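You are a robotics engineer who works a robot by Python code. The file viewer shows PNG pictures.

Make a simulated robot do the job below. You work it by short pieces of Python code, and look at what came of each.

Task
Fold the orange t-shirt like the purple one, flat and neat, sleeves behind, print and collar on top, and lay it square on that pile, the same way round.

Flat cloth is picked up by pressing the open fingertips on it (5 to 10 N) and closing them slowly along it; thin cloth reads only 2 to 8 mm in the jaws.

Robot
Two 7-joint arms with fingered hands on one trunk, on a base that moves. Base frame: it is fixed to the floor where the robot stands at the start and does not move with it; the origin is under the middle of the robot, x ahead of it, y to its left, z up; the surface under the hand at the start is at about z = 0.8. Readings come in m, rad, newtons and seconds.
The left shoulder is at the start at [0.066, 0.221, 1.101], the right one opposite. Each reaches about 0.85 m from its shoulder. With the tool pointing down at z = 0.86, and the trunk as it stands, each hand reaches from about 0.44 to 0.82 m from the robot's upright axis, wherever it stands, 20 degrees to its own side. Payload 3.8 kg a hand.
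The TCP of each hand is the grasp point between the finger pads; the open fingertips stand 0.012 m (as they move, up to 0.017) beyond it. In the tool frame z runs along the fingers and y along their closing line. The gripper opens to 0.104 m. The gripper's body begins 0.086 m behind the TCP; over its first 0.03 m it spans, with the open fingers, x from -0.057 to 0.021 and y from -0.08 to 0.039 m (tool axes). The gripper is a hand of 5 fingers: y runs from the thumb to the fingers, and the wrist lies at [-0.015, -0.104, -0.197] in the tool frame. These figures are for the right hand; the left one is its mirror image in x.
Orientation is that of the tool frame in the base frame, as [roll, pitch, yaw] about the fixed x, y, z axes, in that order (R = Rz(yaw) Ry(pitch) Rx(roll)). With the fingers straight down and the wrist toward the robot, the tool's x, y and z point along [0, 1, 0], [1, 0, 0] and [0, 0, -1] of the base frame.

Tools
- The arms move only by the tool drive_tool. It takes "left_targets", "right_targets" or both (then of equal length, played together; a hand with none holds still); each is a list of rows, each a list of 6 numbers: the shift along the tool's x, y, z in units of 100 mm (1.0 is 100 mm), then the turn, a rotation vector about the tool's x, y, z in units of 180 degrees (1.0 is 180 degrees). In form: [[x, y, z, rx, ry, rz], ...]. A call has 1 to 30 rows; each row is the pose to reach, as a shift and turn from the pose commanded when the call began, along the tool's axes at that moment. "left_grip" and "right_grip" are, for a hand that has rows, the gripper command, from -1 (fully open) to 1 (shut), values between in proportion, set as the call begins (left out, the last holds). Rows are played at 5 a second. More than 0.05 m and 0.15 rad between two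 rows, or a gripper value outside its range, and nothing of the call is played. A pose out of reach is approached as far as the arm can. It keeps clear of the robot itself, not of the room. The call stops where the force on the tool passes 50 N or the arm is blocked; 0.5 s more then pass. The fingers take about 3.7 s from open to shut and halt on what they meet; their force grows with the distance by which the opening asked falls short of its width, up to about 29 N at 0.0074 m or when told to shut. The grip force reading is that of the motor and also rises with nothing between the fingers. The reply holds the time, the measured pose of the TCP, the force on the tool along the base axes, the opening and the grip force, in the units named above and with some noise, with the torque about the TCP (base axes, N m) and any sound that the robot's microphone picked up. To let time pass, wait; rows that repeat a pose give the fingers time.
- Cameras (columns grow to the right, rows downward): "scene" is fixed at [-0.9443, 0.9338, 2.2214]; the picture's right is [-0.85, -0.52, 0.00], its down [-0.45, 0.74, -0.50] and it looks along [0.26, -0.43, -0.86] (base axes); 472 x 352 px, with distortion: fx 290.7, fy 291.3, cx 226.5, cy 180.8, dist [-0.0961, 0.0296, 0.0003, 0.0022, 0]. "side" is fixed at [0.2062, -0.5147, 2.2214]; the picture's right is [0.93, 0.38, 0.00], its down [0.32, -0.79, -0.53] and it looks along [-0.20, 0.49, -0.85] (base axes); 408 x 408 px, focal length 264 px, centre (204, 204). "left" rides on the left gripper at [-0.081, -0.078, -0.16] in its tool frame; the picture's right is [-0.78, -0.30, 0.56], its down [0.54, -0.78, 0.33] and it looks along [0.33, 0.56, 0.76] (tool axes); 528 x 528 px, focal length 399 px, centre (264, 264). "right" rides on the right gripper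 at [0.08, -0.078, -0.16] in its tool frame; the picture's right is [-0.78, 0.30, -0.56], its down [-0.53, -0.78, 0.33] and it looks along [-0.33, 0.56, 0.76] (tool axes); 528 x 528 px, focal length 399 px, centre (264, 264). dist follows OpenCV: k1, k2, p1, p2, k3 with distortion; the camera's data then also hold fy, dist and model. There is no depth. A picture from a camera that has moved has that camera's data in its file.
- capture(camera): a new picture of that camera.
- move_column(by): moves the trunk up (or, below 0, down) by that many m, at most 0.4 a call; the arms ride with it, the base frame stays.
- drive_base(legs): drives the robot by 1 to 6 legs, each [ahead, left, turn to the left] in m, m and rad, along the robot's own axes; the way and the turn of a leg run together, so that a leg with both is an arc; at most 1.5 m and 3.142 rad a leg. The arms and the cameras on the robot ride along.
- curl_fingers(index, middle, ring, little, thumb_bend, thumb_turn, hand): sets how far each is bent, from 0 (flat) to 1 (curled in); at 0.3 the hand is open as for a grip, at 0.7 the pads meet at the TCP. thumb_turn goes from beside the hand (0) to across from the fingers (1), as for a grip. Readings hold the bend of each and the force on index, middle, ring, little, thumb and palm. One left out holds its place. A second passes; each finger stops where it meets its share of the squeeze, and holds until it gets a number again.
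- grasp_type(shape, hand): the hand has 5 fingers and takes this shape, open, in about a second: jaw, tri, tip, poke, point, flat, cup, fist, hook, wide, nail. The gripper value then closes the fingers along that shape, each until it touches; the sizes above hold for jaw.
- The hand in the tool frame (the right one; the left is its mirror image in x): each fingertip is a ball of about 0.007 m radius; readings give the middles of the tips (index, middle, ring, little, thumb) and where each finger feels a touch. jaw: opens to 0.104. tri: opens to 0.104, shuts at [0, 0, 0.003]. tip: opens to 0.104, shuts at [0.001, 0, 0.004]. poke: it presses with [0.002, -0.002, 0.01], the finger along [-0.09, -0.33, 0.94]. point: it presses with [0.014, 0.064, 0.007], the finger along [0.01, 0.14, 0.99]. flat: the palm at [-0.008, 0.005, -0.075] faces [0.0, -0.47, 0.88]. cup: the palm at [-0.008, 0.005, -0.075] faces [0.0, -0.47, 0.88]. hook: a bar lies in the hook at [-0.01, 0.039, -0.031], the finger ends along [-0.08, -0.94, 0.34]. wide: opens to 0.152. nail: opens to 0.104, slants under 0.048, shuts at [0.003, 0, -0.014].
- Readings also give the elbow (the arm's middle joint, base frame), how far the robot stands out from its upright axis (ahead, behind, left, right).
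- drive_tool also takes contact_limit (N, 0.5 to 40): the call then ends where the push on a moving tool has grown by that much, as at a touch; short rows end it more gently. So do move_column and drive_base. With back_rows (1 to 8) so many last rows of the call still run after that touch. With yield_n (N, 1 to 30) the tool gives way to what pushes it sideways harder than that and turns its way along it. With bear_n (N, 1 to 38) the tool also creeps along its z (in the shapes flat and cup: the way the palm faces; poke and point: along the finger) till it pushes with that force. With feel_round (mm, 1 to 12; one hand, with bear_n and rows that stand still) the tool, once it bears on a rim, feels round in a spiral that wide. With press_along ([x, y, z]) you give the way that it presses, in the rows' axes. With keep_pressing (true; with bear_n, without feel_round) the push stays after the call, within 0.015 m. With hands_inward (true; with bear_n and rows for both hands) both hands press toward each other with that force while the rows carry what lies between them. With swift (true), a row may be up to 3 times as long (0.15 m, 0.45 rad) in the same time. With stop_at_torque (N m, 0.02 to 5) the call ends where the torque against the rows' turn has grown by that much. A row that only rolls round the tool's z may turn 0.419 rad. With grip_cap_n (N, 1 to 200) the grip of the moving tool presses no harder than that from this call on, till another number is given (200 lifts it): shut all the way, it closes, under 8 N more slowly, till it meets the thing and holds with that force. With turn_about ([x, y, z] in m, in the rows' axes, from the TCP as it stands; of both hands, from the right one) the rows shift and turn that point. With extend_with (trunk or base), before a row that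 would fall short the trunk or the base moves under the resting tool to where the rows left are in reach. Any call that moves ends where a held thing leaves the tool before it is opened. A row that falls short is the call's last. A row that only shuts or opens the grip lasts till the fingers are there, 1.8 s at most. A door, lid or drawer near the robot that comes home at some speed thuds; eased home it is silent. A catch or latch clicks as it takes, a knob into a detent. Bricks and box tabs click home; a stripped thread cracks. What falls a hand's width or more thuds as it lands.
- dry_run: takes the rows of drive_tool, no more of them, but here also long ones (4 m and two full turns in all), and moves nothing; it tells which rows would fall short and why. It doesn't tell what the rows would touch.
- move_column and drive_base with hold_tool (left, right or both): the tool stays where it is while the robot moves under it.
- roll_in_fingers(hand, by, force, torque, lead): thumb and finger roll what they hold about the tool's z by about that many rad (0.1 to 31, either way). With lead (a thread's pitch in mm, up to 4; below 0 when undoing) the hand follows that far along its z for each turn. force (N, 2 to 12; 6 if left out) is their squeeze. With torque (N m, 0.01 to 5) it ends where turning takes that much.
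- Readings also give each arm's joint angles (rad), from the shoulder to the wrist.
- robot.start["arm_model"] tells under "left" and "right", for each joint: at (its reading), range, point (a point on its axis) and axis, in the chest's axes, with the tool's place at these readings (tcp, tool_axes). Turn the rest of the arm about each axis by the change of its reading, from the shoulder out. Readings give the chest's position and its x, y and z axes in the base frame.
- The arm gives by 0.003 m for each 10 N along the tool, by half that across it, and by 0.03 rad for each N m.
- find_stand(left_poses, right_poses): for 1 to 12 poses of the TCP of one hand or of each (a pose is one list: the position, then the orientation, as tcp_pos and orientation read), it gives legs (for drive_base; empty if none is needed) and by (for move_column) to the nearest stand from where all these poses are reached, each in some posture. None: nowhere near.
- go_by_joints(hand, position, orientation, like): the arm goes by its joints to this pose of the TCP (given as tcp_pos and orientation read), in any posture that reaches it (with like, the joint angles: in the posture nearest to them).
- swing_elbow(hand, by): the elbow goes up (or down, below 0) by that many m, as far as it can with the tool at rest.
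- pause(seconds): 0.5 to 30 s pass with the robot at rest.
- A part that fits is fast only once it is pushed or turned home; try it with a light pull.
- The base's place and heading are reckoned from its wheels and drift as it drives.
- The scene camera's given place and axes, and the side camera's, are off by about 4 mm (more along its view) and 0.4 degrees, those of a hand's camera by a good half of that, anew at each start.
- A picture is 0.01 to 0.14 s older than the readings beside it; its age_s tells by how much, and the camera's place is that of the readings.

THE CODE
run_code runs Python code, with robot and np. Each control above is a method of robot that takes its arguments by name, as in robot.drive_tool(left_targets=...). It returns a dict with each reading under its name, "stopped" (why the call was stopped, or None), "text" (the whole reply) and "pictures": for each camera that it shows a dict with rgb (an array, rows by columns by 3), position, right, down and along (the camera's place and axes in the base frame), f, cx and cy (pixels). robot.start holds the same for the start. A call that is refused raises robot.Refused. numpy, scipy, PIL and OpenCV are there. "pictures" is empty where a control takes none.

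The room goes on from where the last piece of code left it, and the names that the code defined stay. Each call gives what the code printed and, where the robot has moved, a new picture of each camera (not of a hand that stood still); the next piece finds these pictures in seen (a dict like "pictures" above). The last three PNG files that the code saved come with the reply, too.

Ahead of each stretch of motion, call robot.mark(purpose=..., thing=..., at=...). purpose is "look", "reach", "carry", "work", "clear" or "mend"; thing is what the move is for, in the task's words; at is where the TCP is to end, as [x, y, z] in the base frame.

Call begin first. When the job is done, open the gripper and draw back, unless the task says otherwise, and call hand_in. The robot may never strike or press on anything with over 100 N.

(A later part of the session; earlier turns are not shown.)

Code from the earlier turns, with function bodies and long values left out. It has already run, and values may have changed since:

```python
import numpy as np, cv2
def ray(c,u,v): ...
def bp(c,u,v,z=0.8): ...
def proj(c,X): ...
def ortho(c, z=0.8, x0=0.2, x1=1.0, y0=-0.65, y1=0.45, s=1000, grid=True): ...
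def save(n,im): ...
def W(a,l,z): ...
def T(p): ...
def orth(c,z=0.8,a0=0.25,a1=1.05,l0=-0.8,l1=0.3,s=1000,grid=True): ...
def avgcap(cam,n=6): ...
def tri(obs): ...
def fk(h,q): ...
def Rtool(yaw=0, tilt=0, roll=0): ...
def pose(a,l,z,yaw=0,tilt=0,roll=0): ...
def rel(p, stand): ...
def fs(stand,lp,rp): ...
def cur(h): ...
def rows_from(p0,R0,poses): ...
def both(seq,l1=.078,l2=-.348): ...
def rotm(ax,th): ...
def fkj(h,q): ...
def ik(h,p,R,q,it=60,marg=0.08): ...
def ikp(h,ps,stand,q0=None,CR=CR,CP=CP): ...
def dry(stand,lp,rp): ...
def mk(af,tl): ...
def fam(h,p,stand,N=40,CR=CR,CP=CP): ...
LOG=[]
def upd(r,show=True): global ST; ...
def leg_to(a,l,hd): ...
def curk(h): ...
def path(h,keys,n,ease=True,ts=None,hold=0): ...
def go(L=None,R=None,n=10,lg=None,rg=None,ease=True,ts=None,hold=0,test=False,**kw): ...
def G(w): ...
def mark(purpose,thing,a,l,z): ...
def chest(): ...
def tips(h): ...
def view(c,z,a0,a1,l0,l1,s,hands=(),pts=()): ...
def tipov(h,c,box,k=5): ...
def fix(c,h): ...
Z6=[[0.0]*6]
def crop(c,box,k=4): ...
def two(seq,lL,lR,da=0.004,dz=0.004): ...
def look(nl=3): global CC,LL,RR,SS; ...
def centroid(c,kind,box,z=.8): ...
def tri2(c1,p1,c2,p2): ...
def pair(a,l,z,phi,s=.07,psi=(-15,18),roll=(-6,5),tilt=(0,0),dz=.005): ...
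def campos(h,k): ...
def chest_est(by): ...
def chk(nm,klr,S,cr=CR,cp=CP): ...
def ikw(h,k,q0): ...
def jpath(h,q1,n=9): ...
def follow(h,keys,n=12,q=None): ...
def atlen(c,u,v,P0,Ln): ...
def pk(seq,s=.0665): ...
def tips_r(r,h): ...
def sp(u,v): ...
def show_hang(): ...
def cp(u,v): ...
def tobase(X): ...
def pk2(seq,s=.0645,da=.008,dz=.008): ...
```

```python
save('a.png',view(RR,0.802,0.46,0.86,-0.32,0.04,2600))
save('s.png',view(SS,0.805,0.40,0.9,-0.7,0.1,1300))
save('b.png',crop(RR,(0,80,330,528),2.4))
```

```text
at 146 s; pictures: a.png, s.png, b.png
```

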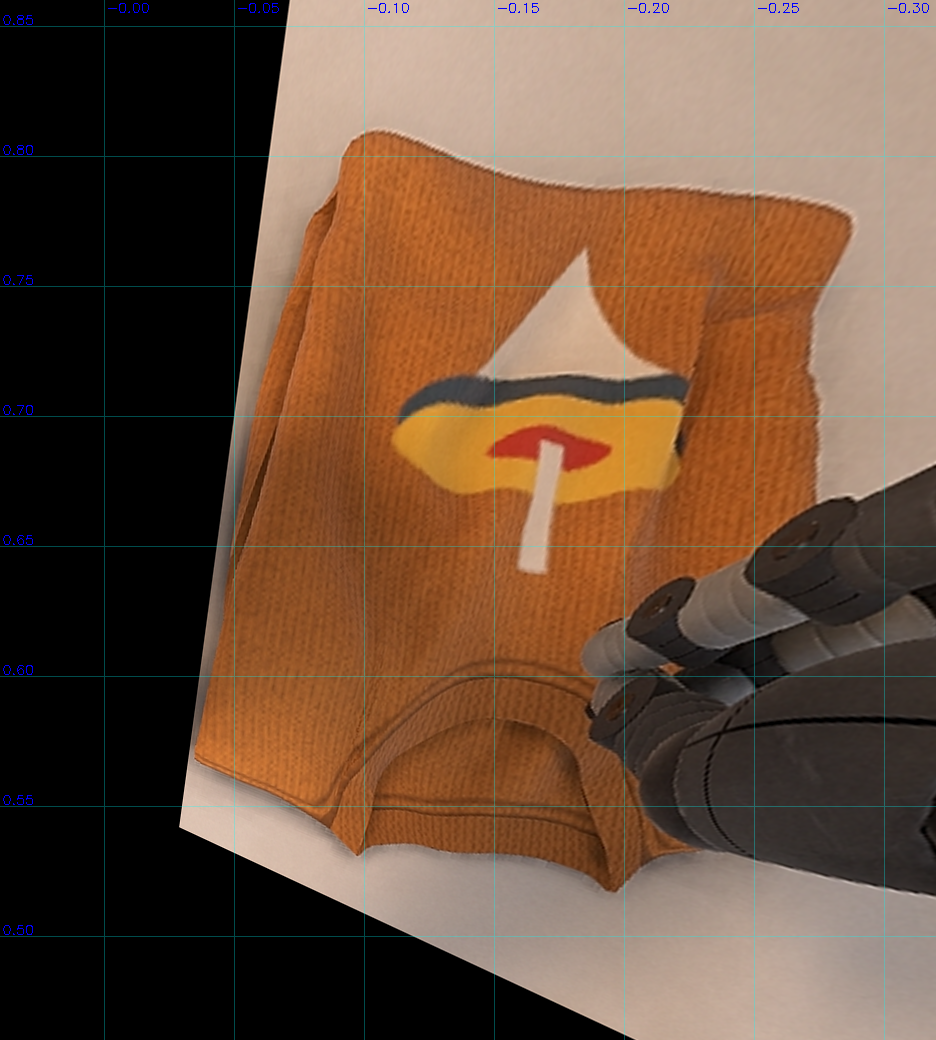

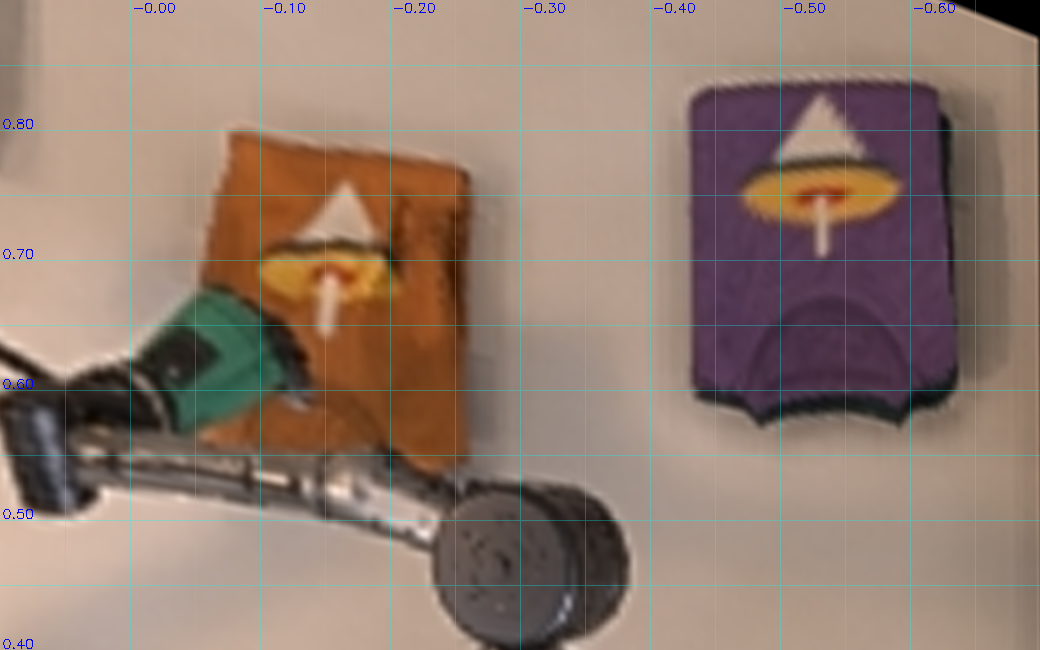

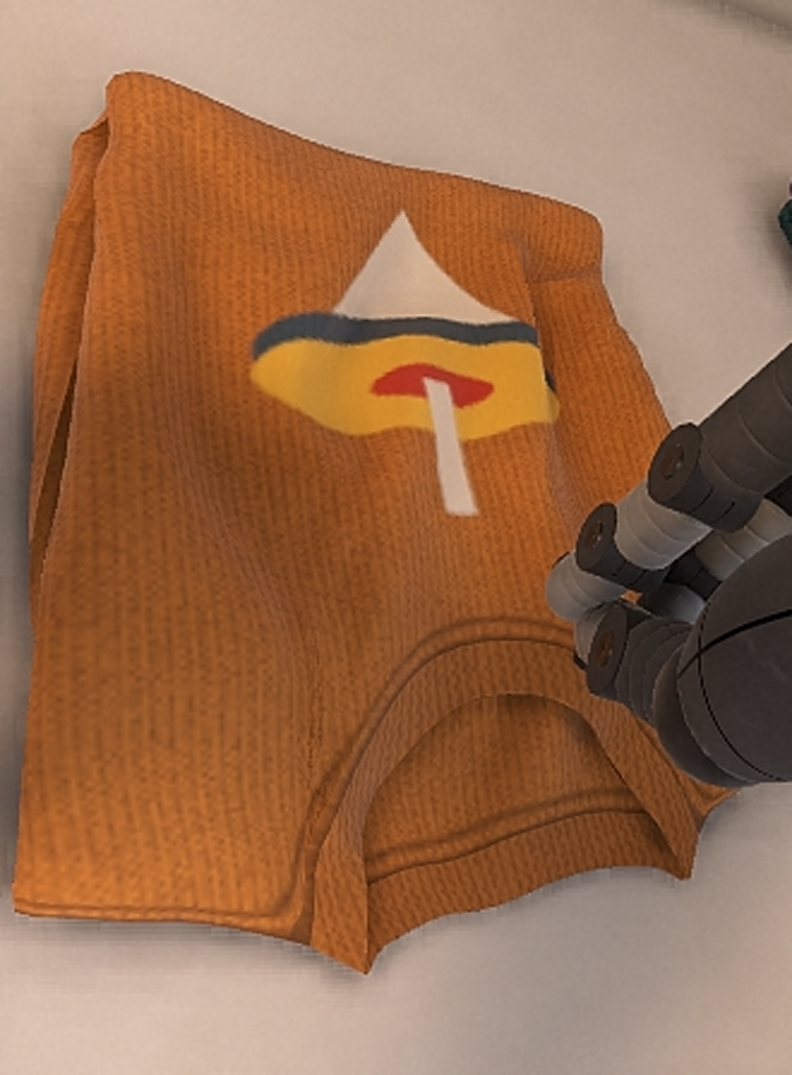

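```python
c=fix(LOG[-2]['pictures']['right'],'right')
save('a.png',view(c,0.802,0.48,0.80,-0.22,0.02,3200))
save('b.png',crop(c,(0,0,300,420),2.5))
save('c.png',crop(LL,(400,0,528,200),4))
```

```text
Traceback (most recent call last):
  File "code80", line 1, in <module>
    c=fix(LOG[-2]['pictures']['right'],'right')
          ~~~~~~~~~~~~~~~~~~~^^^^^^^^^
KeyError: 'right'
at 146 s; pictures: none, as the robot has not moved
```

```python
for i in range(-8,0): print(i,LOG[i].get('time_s'),list(LOG[i]['pictures'].keys()))
# reconstruct the camera of the pinch pose
k=(0.5562,-0.117,0.8083,-50,0,0);Rm=Rtool(*k[3:])
c=dict(position=W(*k[:3])+Rm@np.array([.08,-.078,-.16]),right=Rm@np.array([-.78,.30,-.56]),down=Rm@np.array([-.53,-.78,.33]),along=Rm@np.array([-.33,.56,.76]),f=399,cx=264,cy=264)
c=fix(c,'right')
for uv in[(60,283),(45,255),(35,225),(22,150),(92,403),(60,270)]:
    print(uv,T(bp(c,*uv,0.799)).round(3),T(bp(c,*uv,0.81)).round(3))
```

```text
-8 122.1 []
-7 129.2 []
-6 131.3 []
-5 135.6 []
-4 138.7 []
-3 140.1 []
-2 143.9 []
-1 146.0 []
(60, 283) [ 0.611 -0.047  0.799] [ 0.608 -0.045  0.81 ]
(45, 255) [ 0.624 -0.046  0.799] [ 0.62  -0.043  0.81 ]
(35, 225) [ 0.637 -0.047  0.799] [ 0.633 -0.044  0.81 ]
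(22, 150) [ 0.671 -0.052  0.799] [ 0.665 -0.049  0.81 ]
(92, 403) [ 0.562 -0.043  0.799] [ 0.563 -0.04   0.81 ]
(60, 270) [ 0.616 -0.049  0.799] [ 0.613 -0.046  0.81 ]
at 146 s; pictures: none, as the robot has not moved
```

```python
mark('mend','orange t-shirt: pinch the shoulder beside the collar',0.578,-0.093,0.81)
r=go(R=[(0.577,-0.102,0.858,-51,3,0),(0.578,-0.093,0.826,-55,0,0)],n=10,rg=G(0.04))
print(tips('right').round(3))
look()
save('a.png',view(RR,0.804,0.48,0.70,-0.22,0.02,3500,hands=('right',)))
```

```text
t 148.5 stopped None
  left tcp [0.5988 0.0991 0.9307] F [0.1, 0.0, 0.0] open 0.0437 gf 0.0 elb [0.28 0.36 1.08] q [ 2.25  0.93 -1.66  1.95  1.16 -1.41  1.23] ff [0.0, 0.0, 0.0, 0.0, 0.0, 0.0]
  right tcp [ 0.5777 -0.0931  0.8251] F [-0.1, -0.2, 0.0] open 0.0394 gf 0.0 elb [ 0.38 -0.32  1.07] q [ 2.13  0.15 -1.81  1.48  1.33 -1.79  2.22] ff [0.1, 0.0, 0.0, 0.0, 0.1, 0.0]
  base [ 0.004 -0.08 ] -0.1 chest [ 0.06  -0.082  1.022]
[[ 0.598 -0.111  0.821]
 [ 0.584 -0.121  0.82 ]
 [ 0.572 -0.131  0.824]
 [ 0.559 -0.142  0.837]
 [ 0.562 -0.07   0.822]]
at 148 s; pictures: scene, right, side, a.png
```

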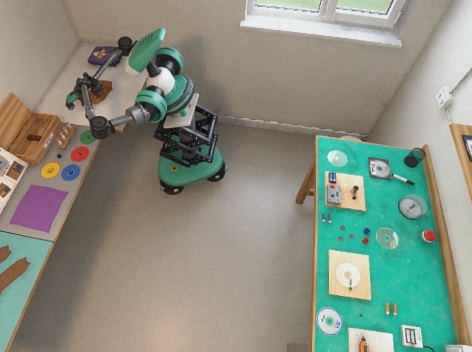

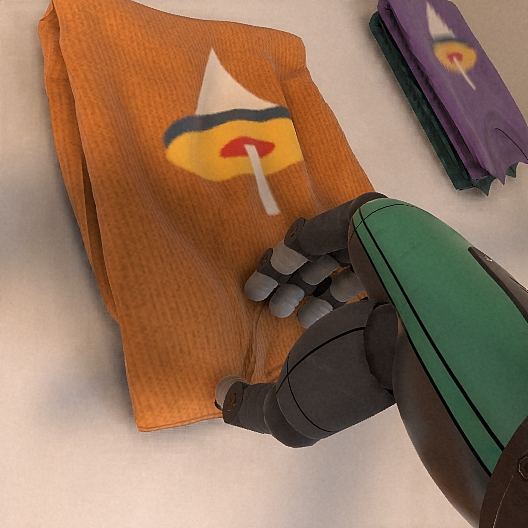

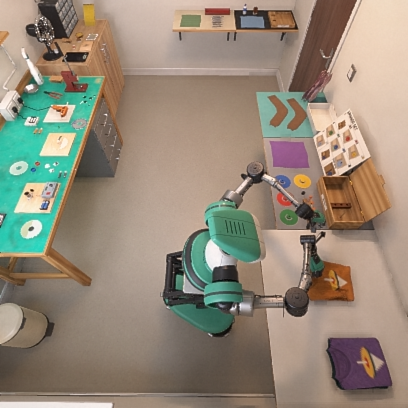

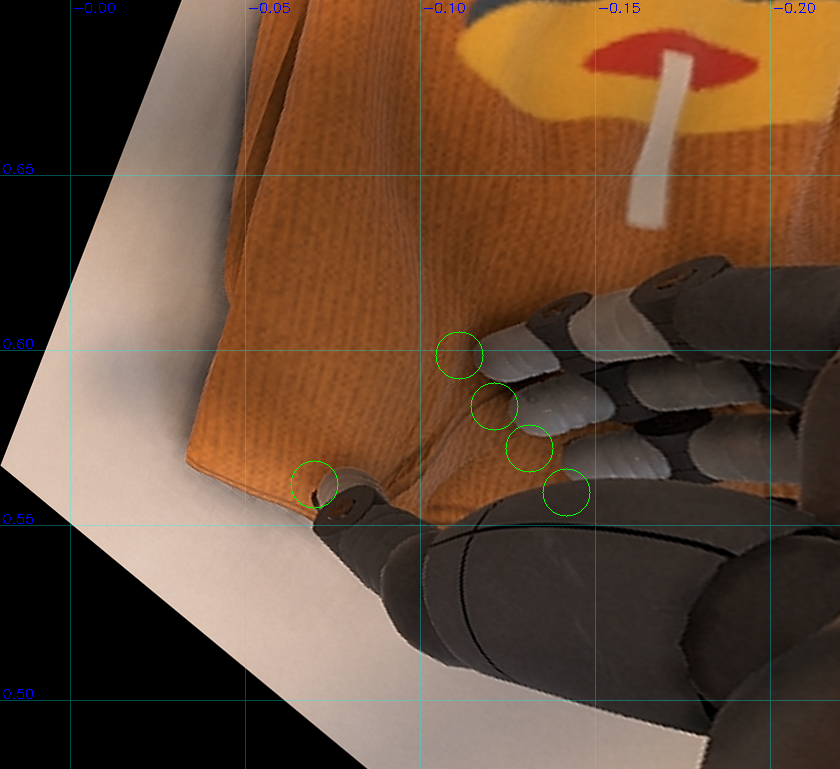

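```python
r=go(R=[(0.583,-0.094,0.818,-55,0,0)],n=5,bear_n=7,ease=False)
r=upd(robot.drive_tool(right_targets=Z6*8,right_grip=1,bear_n=7))
look()
save('b.png',crop(RR,(100,200,420,470),3))
```

```text
t 150.0 stopped None
  left tcp [0.5983 0.0991 0.9306] F [0.2, -0.3, -0.2] open 0.0437 gf 0.0 elb [0.28 0.36 1.08] q [ 2.25  0.93 -1.66  1.95  1.16 -1.41  1.23] ff [0.0, 0.1, 0.0, 0.0, 0.0, 0.0]
  right tcp [ 0.5831 -0.0935  0.8129] F [-1.0, -0.6, 7.8] open 0.0391 gf 0.0 elb [ 0.39 -0.31  1.07] q [ 2.11  0.14 -1.83  1.46  1.3  -1.78  2.22] ff [0.0, 0.0, 0.1, 0.1, 0.0, 0.0]
  base [ 0.004 -0.08 ] -0.1 chest [ 0.059 -0.082  1.022]
t 153.6 stopped None
  left tcp [0.5985 0.099  0.931 ] F [0.1, -0.3, -0.4] open 0.0437 gf 0.1 elb [0.28 0.36 1.08] q [ 2.25  0.93 -1.66  1.95  1.16 -1.41  1.23] ff [0.1, 0.0, 0.0, 0.0, 0.1, 0.0]
  right tcp [ 0.5835 -0.0939  0.8138] F [-0.2, -1.2, 7.4] open 0.0 gf 29.3 elb [ 0.39 -0.32  1.07] q [ 2.11  0.14 -1.83  1.46  1.3  -1.78  2.22] ff [0.0, 0.0, 0.0, 0.0, 0.0, 0.1]
  base [ 0.004 -0.08 ] -0.1 chest [ 0.06  -0.082  1.022]
at 154 s; pictures: scene, right, side, b.png
```

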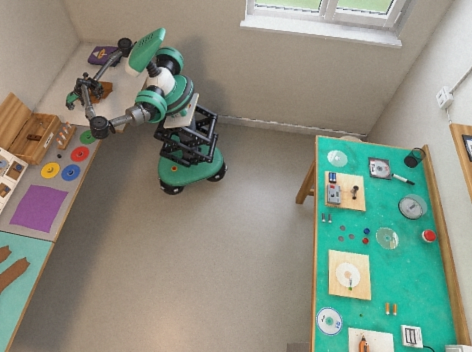

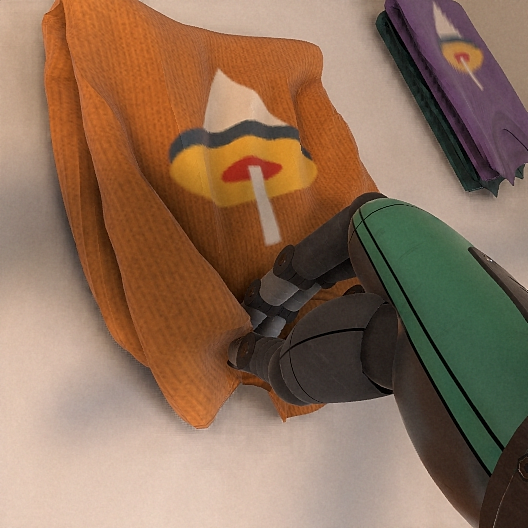

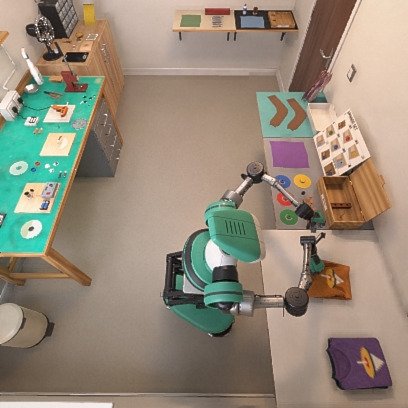

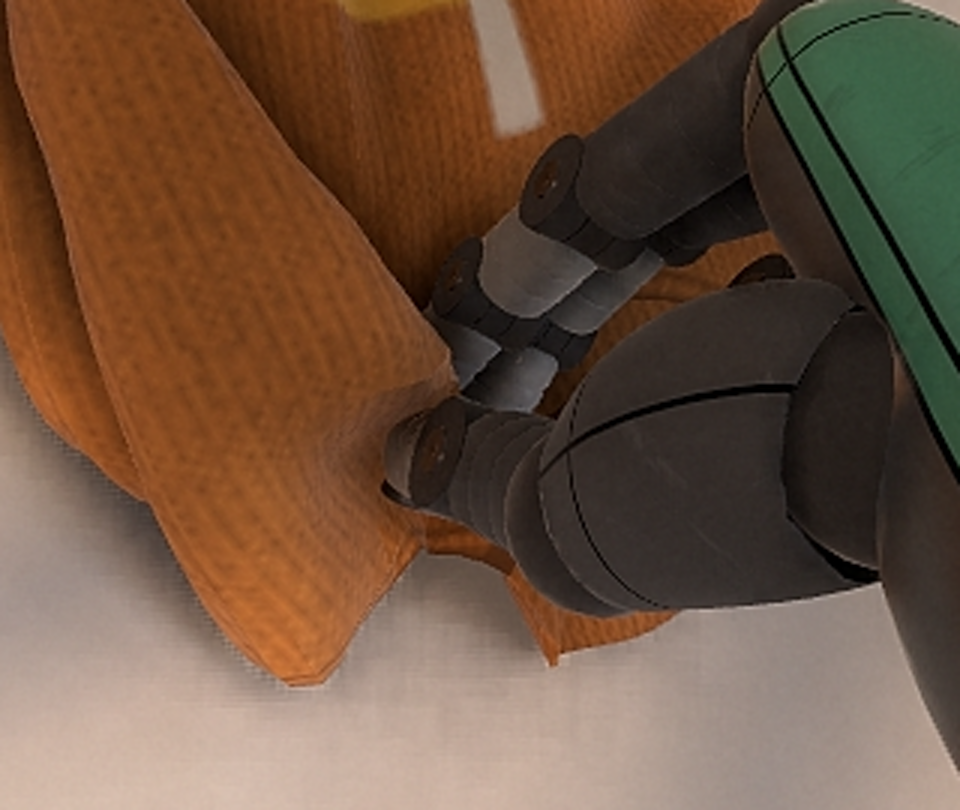

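```python
mark('mend','orange t-shirt: lift the collar end to lay the hem bare',0.74,-0.21,1.0)
r=go(R=[(0.588,-0.099,0.848,-45,3,1),(0.625,-0.13,0.915,-15,14,8)],n=12)
look()
```

```text
t 156.3 stopped None
  left tcp [0.5991 0.0991 0.9305] F [0.3, -0.1, -0.4] open 0.0437 gf 0.1 elb [0.28 0.36 1.08] q [ 2.25  0.93 -1.66  1.95  1.16 -1.41  1.23] ff [0.1, 0.0, 0.0, 0.0, 0.0, 0.0]
  right tcp [ 0.6248 -0.1296  0.9112] F [-0.2, -0.5, -0.3] open 0.0 gf 29.2 elb [ 0.35 -0.43  1.11] q [ 2.29  0.55 -1.82  1.87  0.98 -1.37  1.75] ff [0.0, 0.0, 0.1, 0.1, 0.1, 0.0]
  base [ 0.004 -0.08 ] -0.1 chest [ 0.06  -0.082  1.022]
at 157 s; pictures: scene, right, side
```

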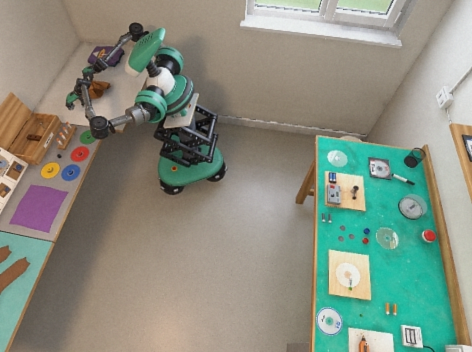

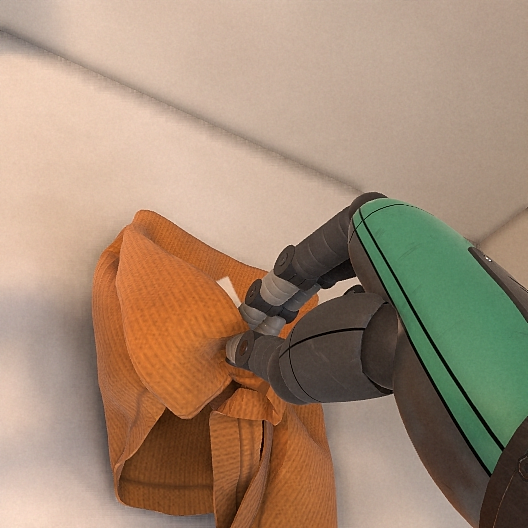

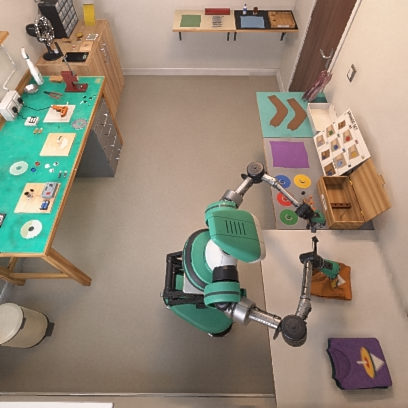

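```python
save('b.png',crop(RR,(70,190,370,528),3.2))
save('s.png',np.hstack([crop(SS,(285,240,375,320),8),crop(CC,(60,45,150,125),8)]))
save('c.png',LL['rgb'])
```

```text
at 157 s; pictures: b.png, s.png, c.png
```

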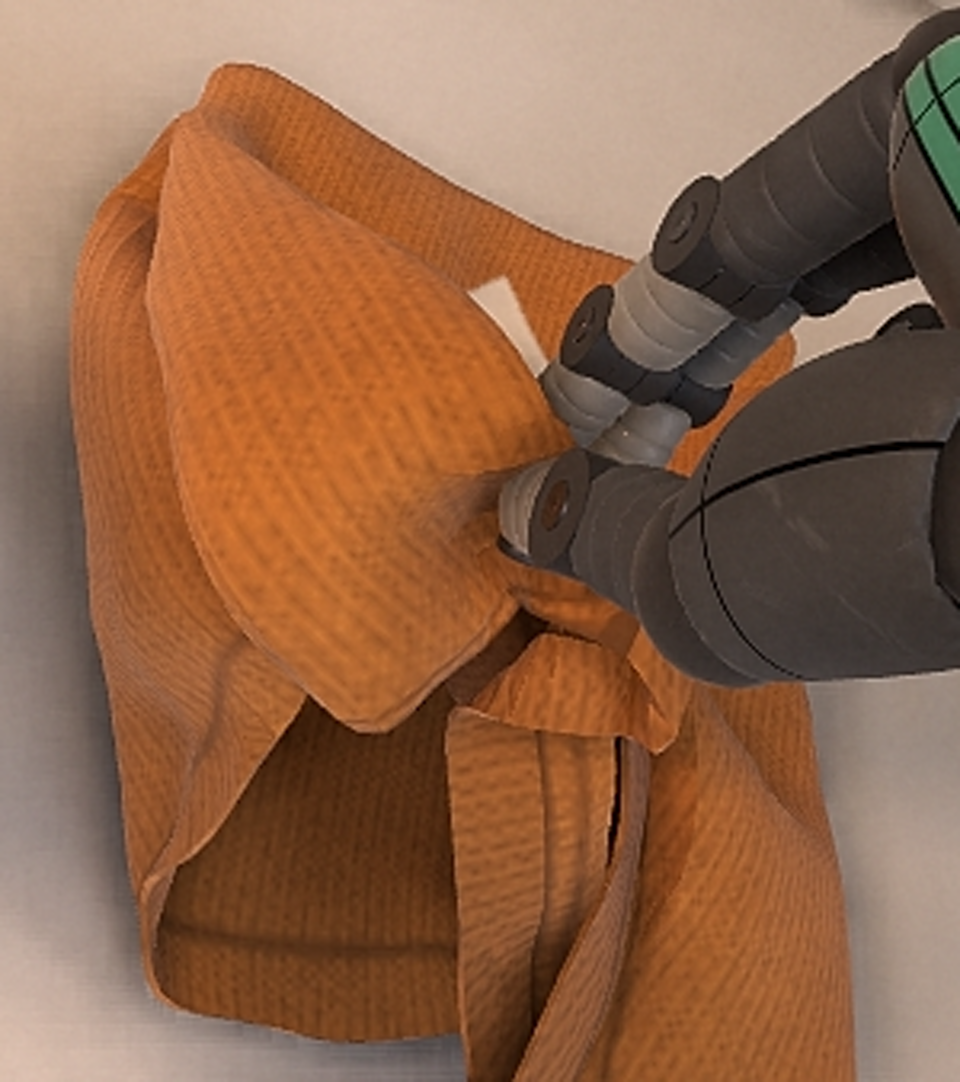

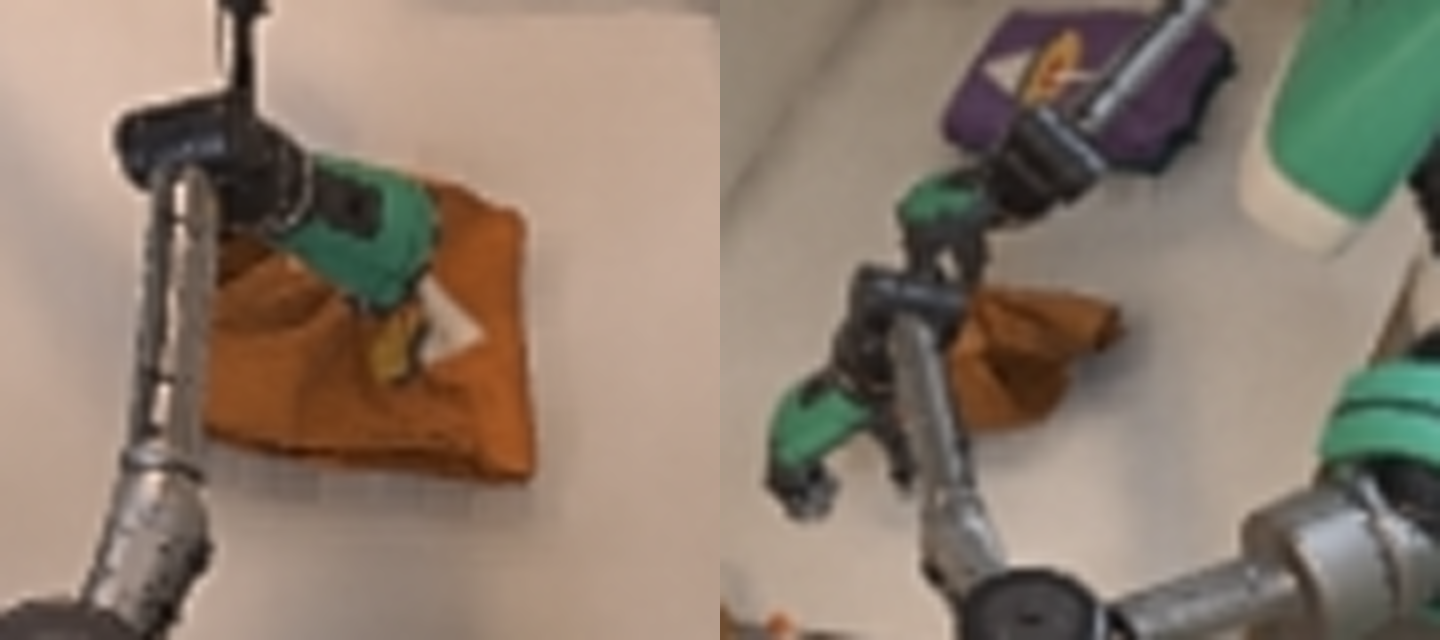

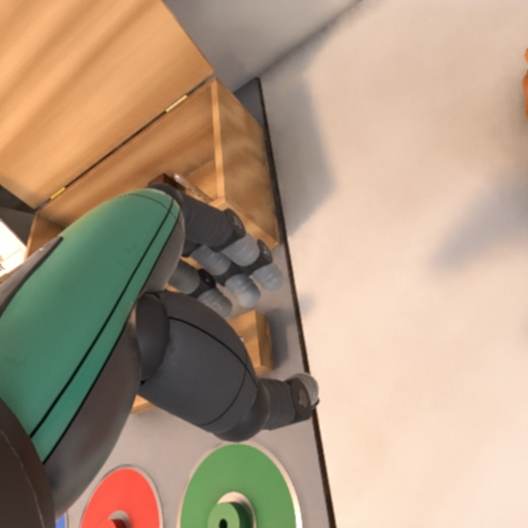

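```python
for uv in[(117,499),(115,465),(165,408),(180,515),(213,512)]:
    print(uv,T(bp(RR,*uv,0.799)).round(3),T(bp(RR,*uv,0.83)).round(3),T(bp(RR,*uv,0.86)).round(3))
r=go(R=[(0.70,-0.185,0.985,8,24,16)],n=10)
look()
save('s.png',np.hstack([crop(SS,(285,240,375,320),8),crop(CC,(60,45,150,125),8)]))
```

```text
(117, 499) [ 0.576 -0.101  0.799] [ 0.571 -0.094  0.83 ] [ 0.565 -0.087  0.86 ]
(115, 465) [ 0.593 -0.097  0.799] [ 0.586 -0.09   0.83 ] [ 0.578 -0.084  0.86 ]
(165, 408) [ 0.629 -0.124  0.799] [ 0.617 -0.114  0.83 ] [ 0.606 -0.104  0.86 ]
(180, 515) [ 0.568 -0.138  0.799] [ 0.564 -0.126  0.83 ] [ 0.559 -0.115  0.86 ]
(213, 512) [ 0.57  -0.159  0.799] [ 0.565 -0.145  0.83 ] [ 0.56  -0.131  0.86 ]
t 159.0 stopped None
  left tcp [0.5991 0.099  0.9305] F [0.2, -0.1, -0.2] open 0.0437 gf 0.1 elb [0.28 0.36 1.08] q [ 2.25  0.93 -1.66  1.95  1.16 -1.41  1.23] ff [0.0, 0.0, 0.1, 0.0, 0.0, 0.0]
  right tcp [ 0.7003 -0.1858  0.9837] F [-0.2, -0.5, -0.5] open 0.0 gf 29.4 elb [ 0.3  -0.5   1.09] q [ 2.29  0.82 -1.78  1.72  1.08 -0.78  1.23] ff [0.1, 0.0, 0.0, 0.1, 0.1, 0.0]
  base [ 0.004 -0.08 ] -0.1 chest [ 0.061 -0.082  1.022]
at 160 s; pictures: scene, right, side, s.png
```

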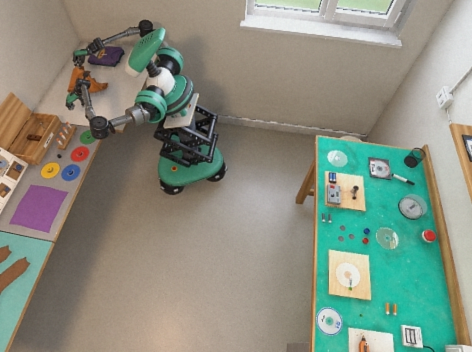

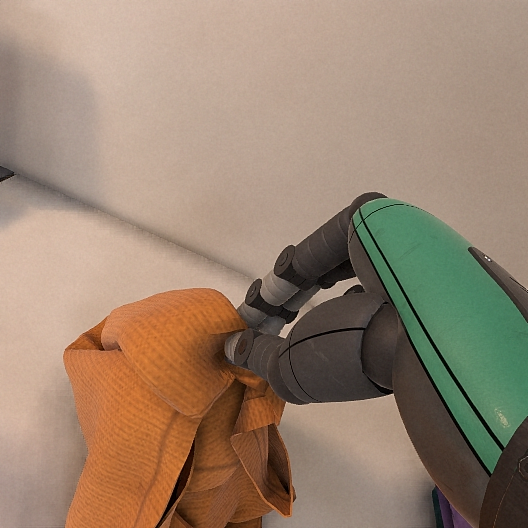

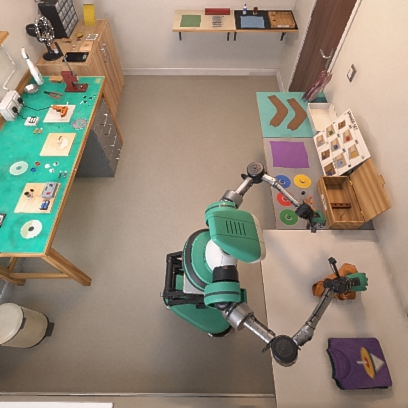

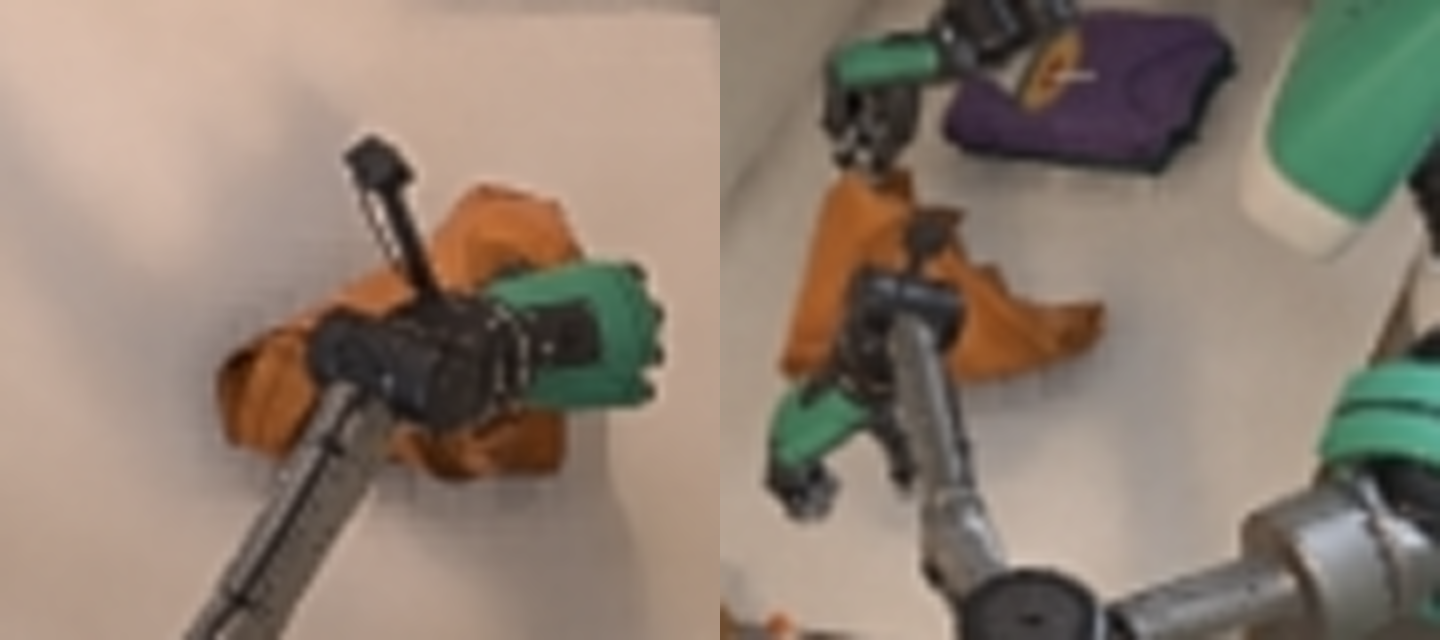

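```python
save('b.png',crop(RR,(40,260,330,528),3.5))
def camk(h,k):
    Rm=Rtool(*k[3:]);s=1 if h=='right' else -1
    if h=='right': c=dict(position=W(*k[:3])+Rm@np.array([.08,-.078,-.16]),right=Rm@np.array([-.78,.30,-.56]),down=Rm@np.array([-.53,-.78,.33]),along=Rm@np.array([-.33,.56,.76]))
    else: c=dict(position=W(*k[:3])+Rm@np.array([-.081,-.078,-.16]),right=Rm@np.array([-.78,-.30,.56]),down=Rm@np.array([.54,-.78,.33]),along=Rm@np.array([.33,.56,.76]))
    c.update(f=399,cx=264,cy=264);return c
def wristk(h,k): return T(W(*k[:3])+Rtool(*k[3:])@np.array([-.015 if h=='right' else .015,-.104,-.197]))
print('R wrist',wristk('right',curk('right')).round(2),'cam',campos('right',curk('right')).round(2))
for k in[(0.60,0.0,0.93,-75,10,20),(0.62,0.0,0.92,-60,15,10),(0.62,-0.02,0.93,-70,10,15)]:
    c=camk('left',k);print(k,campos('left',k).round(2),wristk('left',k).round(2),[np.round(proj(c,W(*p))) for p in[(0.70,-0.186,0.98),(0.58,-0.2,0.8),(0.79,-0.1,0.8)]])
    q,e=follow('left',[k]);print(q.round(2),round(e,4));go(L=[k],n=16,test=True)
```

```text
R wrist [ 0.53 -0.26  1.11] cam [ 0.56 -0.16  1.12]
(0.6, 0.0, 0.93, -75, 10, 20) [0.45 0.07 1.04] [0.52 0.12 1.1 ] [array([138., 156.]), array([392., 134.]), array([264., 327.])]
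[ 2.06  0.92 -1.52  1.81  1.82 -0.86 -0.59] 0.0008
DRY: every row is in reach
(0.62, 0.0, 0.92, -60, 15, 10) [0.47 0.05 1.04] [0.53 0.12 1.08] [array([190.,  79.]), array([469., 135.]), array([267., 294.])]
[ 2.04  0.91 -1.55  1.77  1.74 -0.77 -0.29] 0.0008
DRY: every row is in reach
(0.62, -0.02, 0.93, -70, 10, 15) [0.48 0.04 1.05] [0.54 0.1  1.1 ] [array([153., 133.]), array([430., 141.]), array([264., 326.])]
[ 2.05  0.81 -1.5   1.69  1.79 -0.89 -0.47] 0.0007
DRY: every row is in reach
at 160 s; pictures: scene, side, b.png
```

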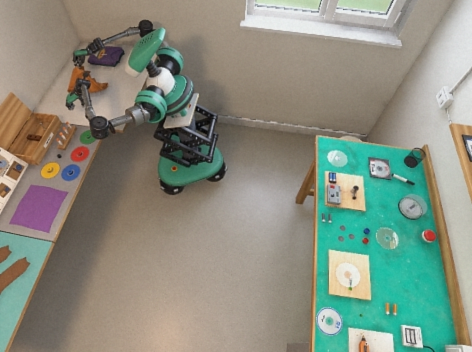

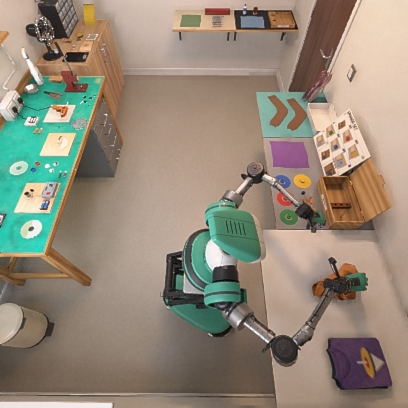

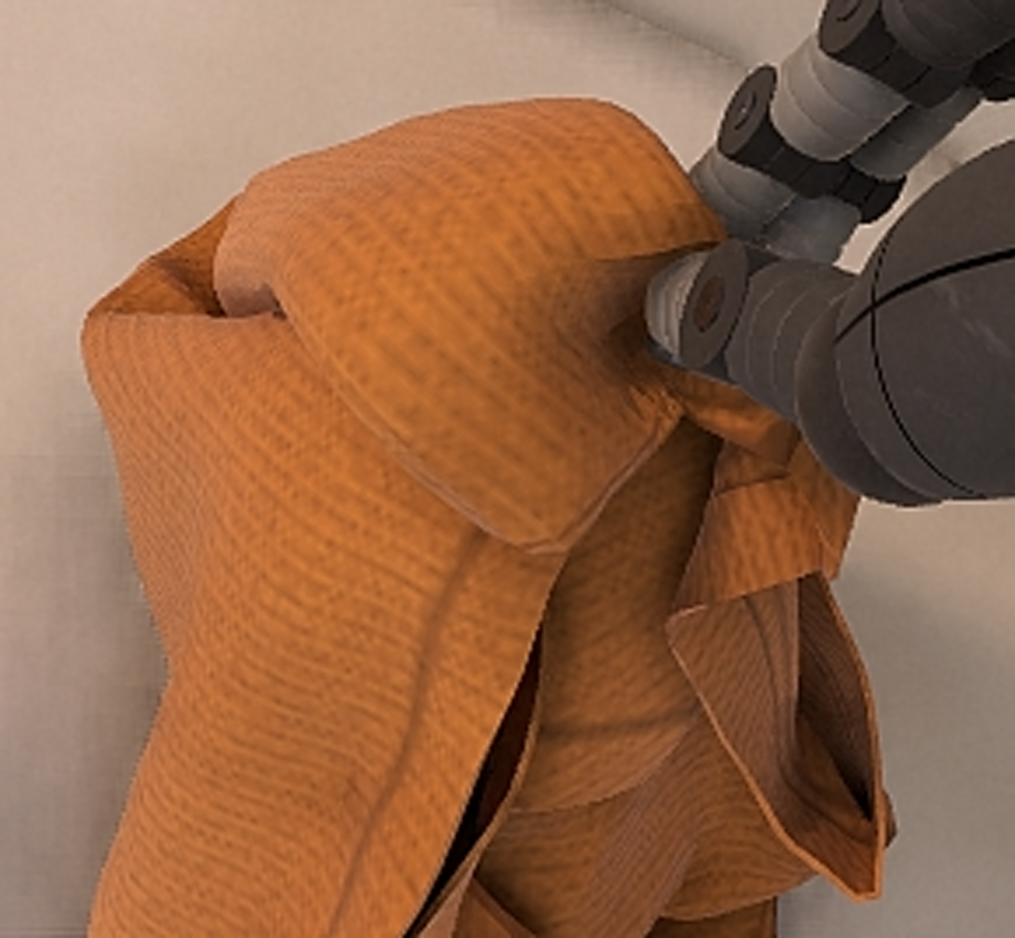

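```python
mark('mend','orange t-shirt: take the hem with the left hand',0.66,-0.16,0.92)
r=go(L=[(0.60,0.0,0.93,-72,10,20)],n=18,lg=G(0.07))
look()
save('b.png',crop(LL,(60,40,480,400),2.6))
save('s.png',np.hstack([crop(SS,(285,240,375,320),8),crop(CC,(60,45,150,125),8)]))
```

```text
t 164.5 stopped None
  left tcp [5.998e-01 1.000e-04 9.297e-01] F [0.4, -0.1, 0.3] open 0.0713 gf 0.1 elb [0.29 0.36 1.04] q [ 2.05  0.93 -1.51  1.83  1.75 -0.86 -0.5 ] ff [0.1, 0.0, 0.1, 0.0, 0.0, 0.1]
  right tcp [ 0.7004 -0.1859  0.9835] F [0.0, -0.5, -0.3] open 0.0 gf 29.0 elb [ 0.3  -0.5   1.09] q [ 2.29  0.82 -1.78  1.72  1.08 -0.78  1.23] ff [0.0, 0.1, 0.0, 0.1, 0.0, 0.0]
  base [ 0.004 -0.08 ] -0.1 chest [ 0.06  -0.082  1.022]
at 164 s; pictures: scene, left, side, b.png, s.png
```

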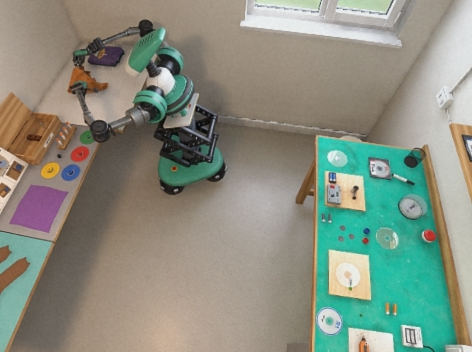

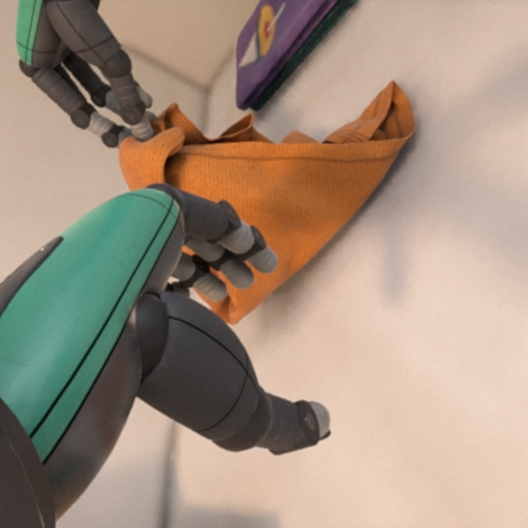

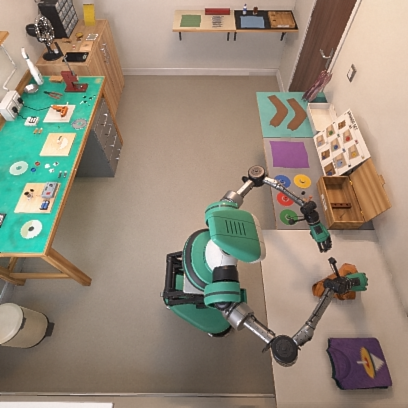

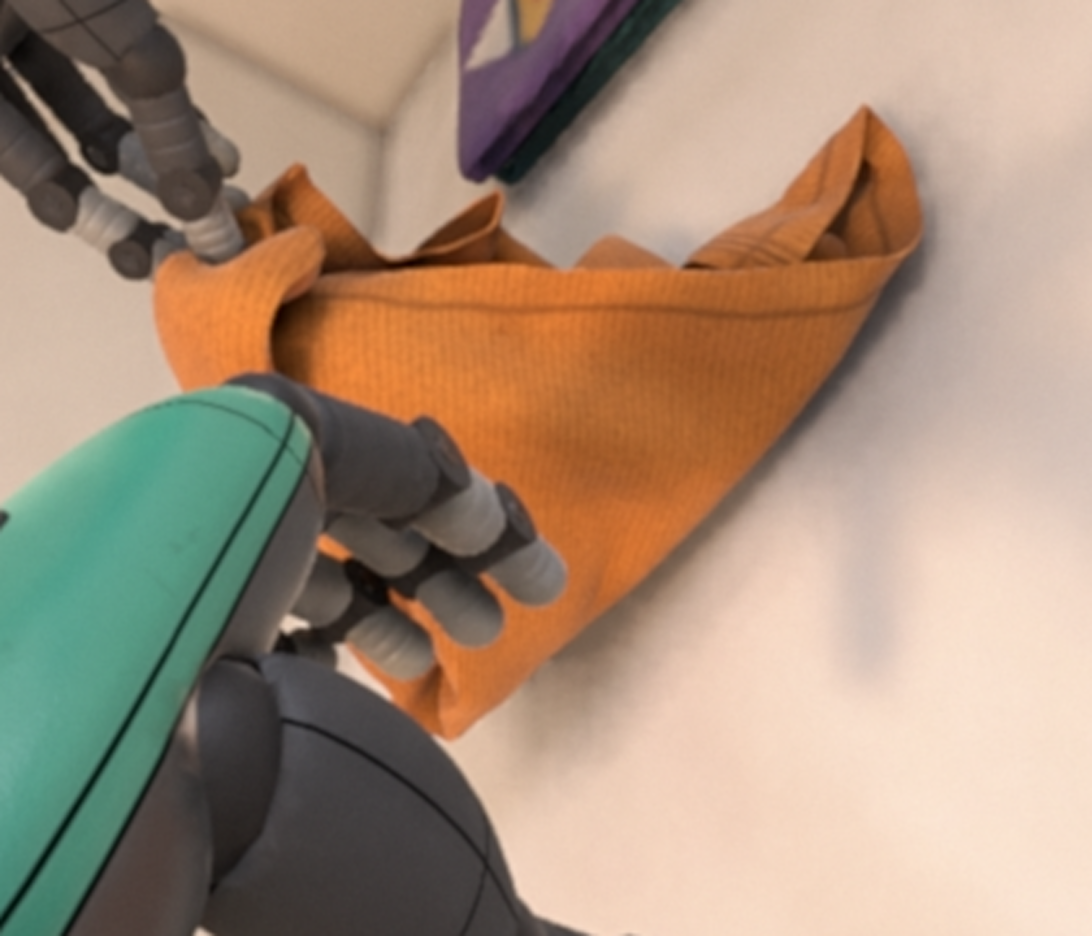

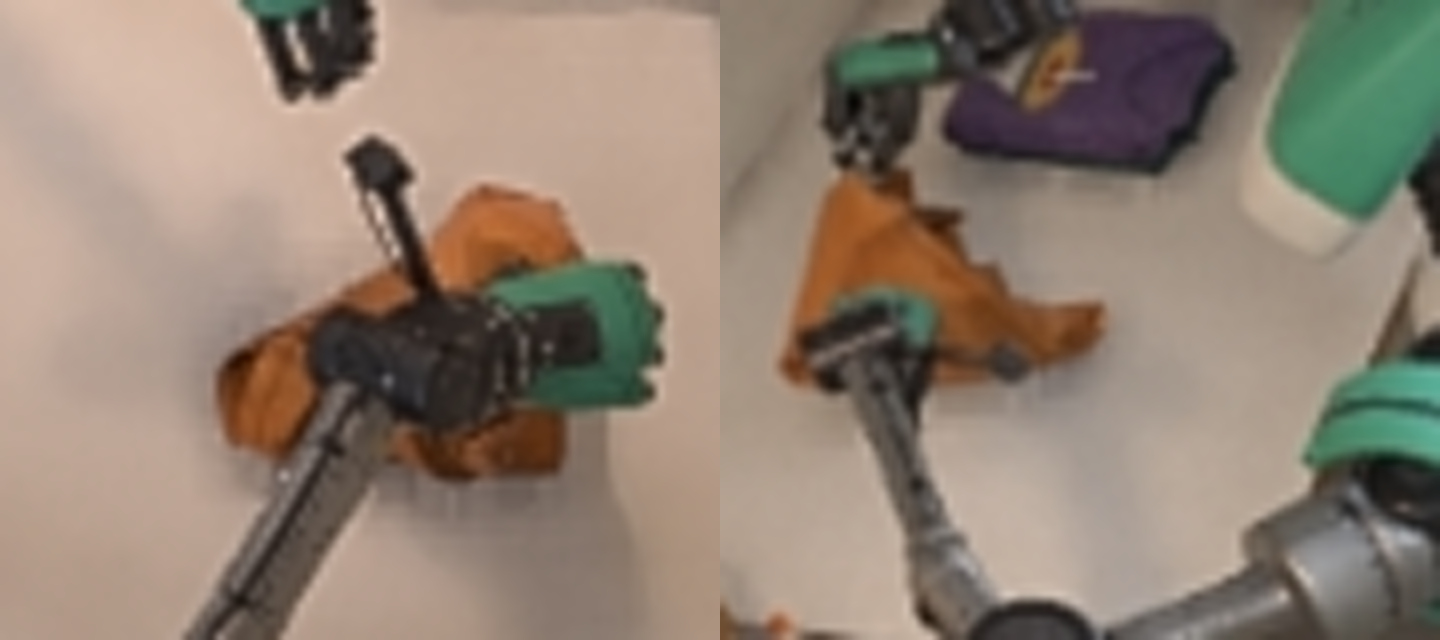

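```python
def onplane(c,uv,c2,uv1,uv2):
    n=np.cross(ray(c2,*uv1),ray(c2,*uv2));d=ray(c,*uv);p=np.array(c['position'])
    return T(p+d*((np.array(c2['position'])-p)@n)/(d@n))
E=[onplane(RR,uv,LL,(200,143),(330,143)) for uv in[(201,419),(193,440),(177,480),(157,527)]]
for e in E: print(e.round(3),np.round(proj(LL,W(*e))))
print('back panel',[onplane(RR,uv,LL,(200,143),(330,143)).round(3) for uv in[(194,465),(186,488),(165,525)]])
print('bottom',T(bp(LL,412,135,0.80)).round(3),T(bp(SS,312.5,288,0.80)).round(3))
print('collar tip R',[x.round(3) if i==0 else x for i,x in enumerate((lambda t:(T(t[0]),t[1]))(tri([(LL,252,114),(RR,291,516)])))])
print('collar tip L',[x.round(3) if i==0 else x for i,x in enumerate((lambda t:(T(t[0]),t[1]))(tri([(LL,175,104),(RR,278,425)])))])
print('shoulder corner',[x.round(3) if i==0 else x for i,x in enumerate((lambda t:(T(t[0]),t[1]))(tri([(LL,183,131),(RR,196,417)])))])
im=RR['rgb'].astype(float);im=(255*np.clip(im/200,0,1)**0.8).astype('u1')
save('b.png',cv2.resize(im[380:528,130:310],None,fx=6,fy=6,interpolation=cv2.INTER_CUBIC))
save('s.png',crop(CC,(60,55,115,105),16))
```

```text
[ 0.674 -0.178  0.947] [199. 143.]
[ 0.668 -0.179  0.937] [212. 143.]
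[ 0.658 -0.18   0.919] [239. 143.]
[ 0.644 -0.181  0.897] [270. 143.]
back panel [array([ 0.666, -0.185,  0.922]), array([ 0.66 , -0.186,  0.911]), array([ 0.647, -0.184,  0.895])]
bottom [ 0.578 -0.187  0.8  ] [ 0.573 -0.197  0.8  ]
collar tip R [array([ 0.676, -0.251,  0.893]), [array([ 0.6, -0.8]), array([-0.4, -1.8])]]
collar tip L [array([ 0.672, -0.208,  0.97 ]), [array([ 1.2, -1.1]), array([-0.5, -3.1])]]
shoulder corner [array([ 0.663, -0.173,  0.964]), [array([ 1.1, -0.9]), array([-0.3, -2.7])]]
at 164 s; pictures: b.png, s.png
```

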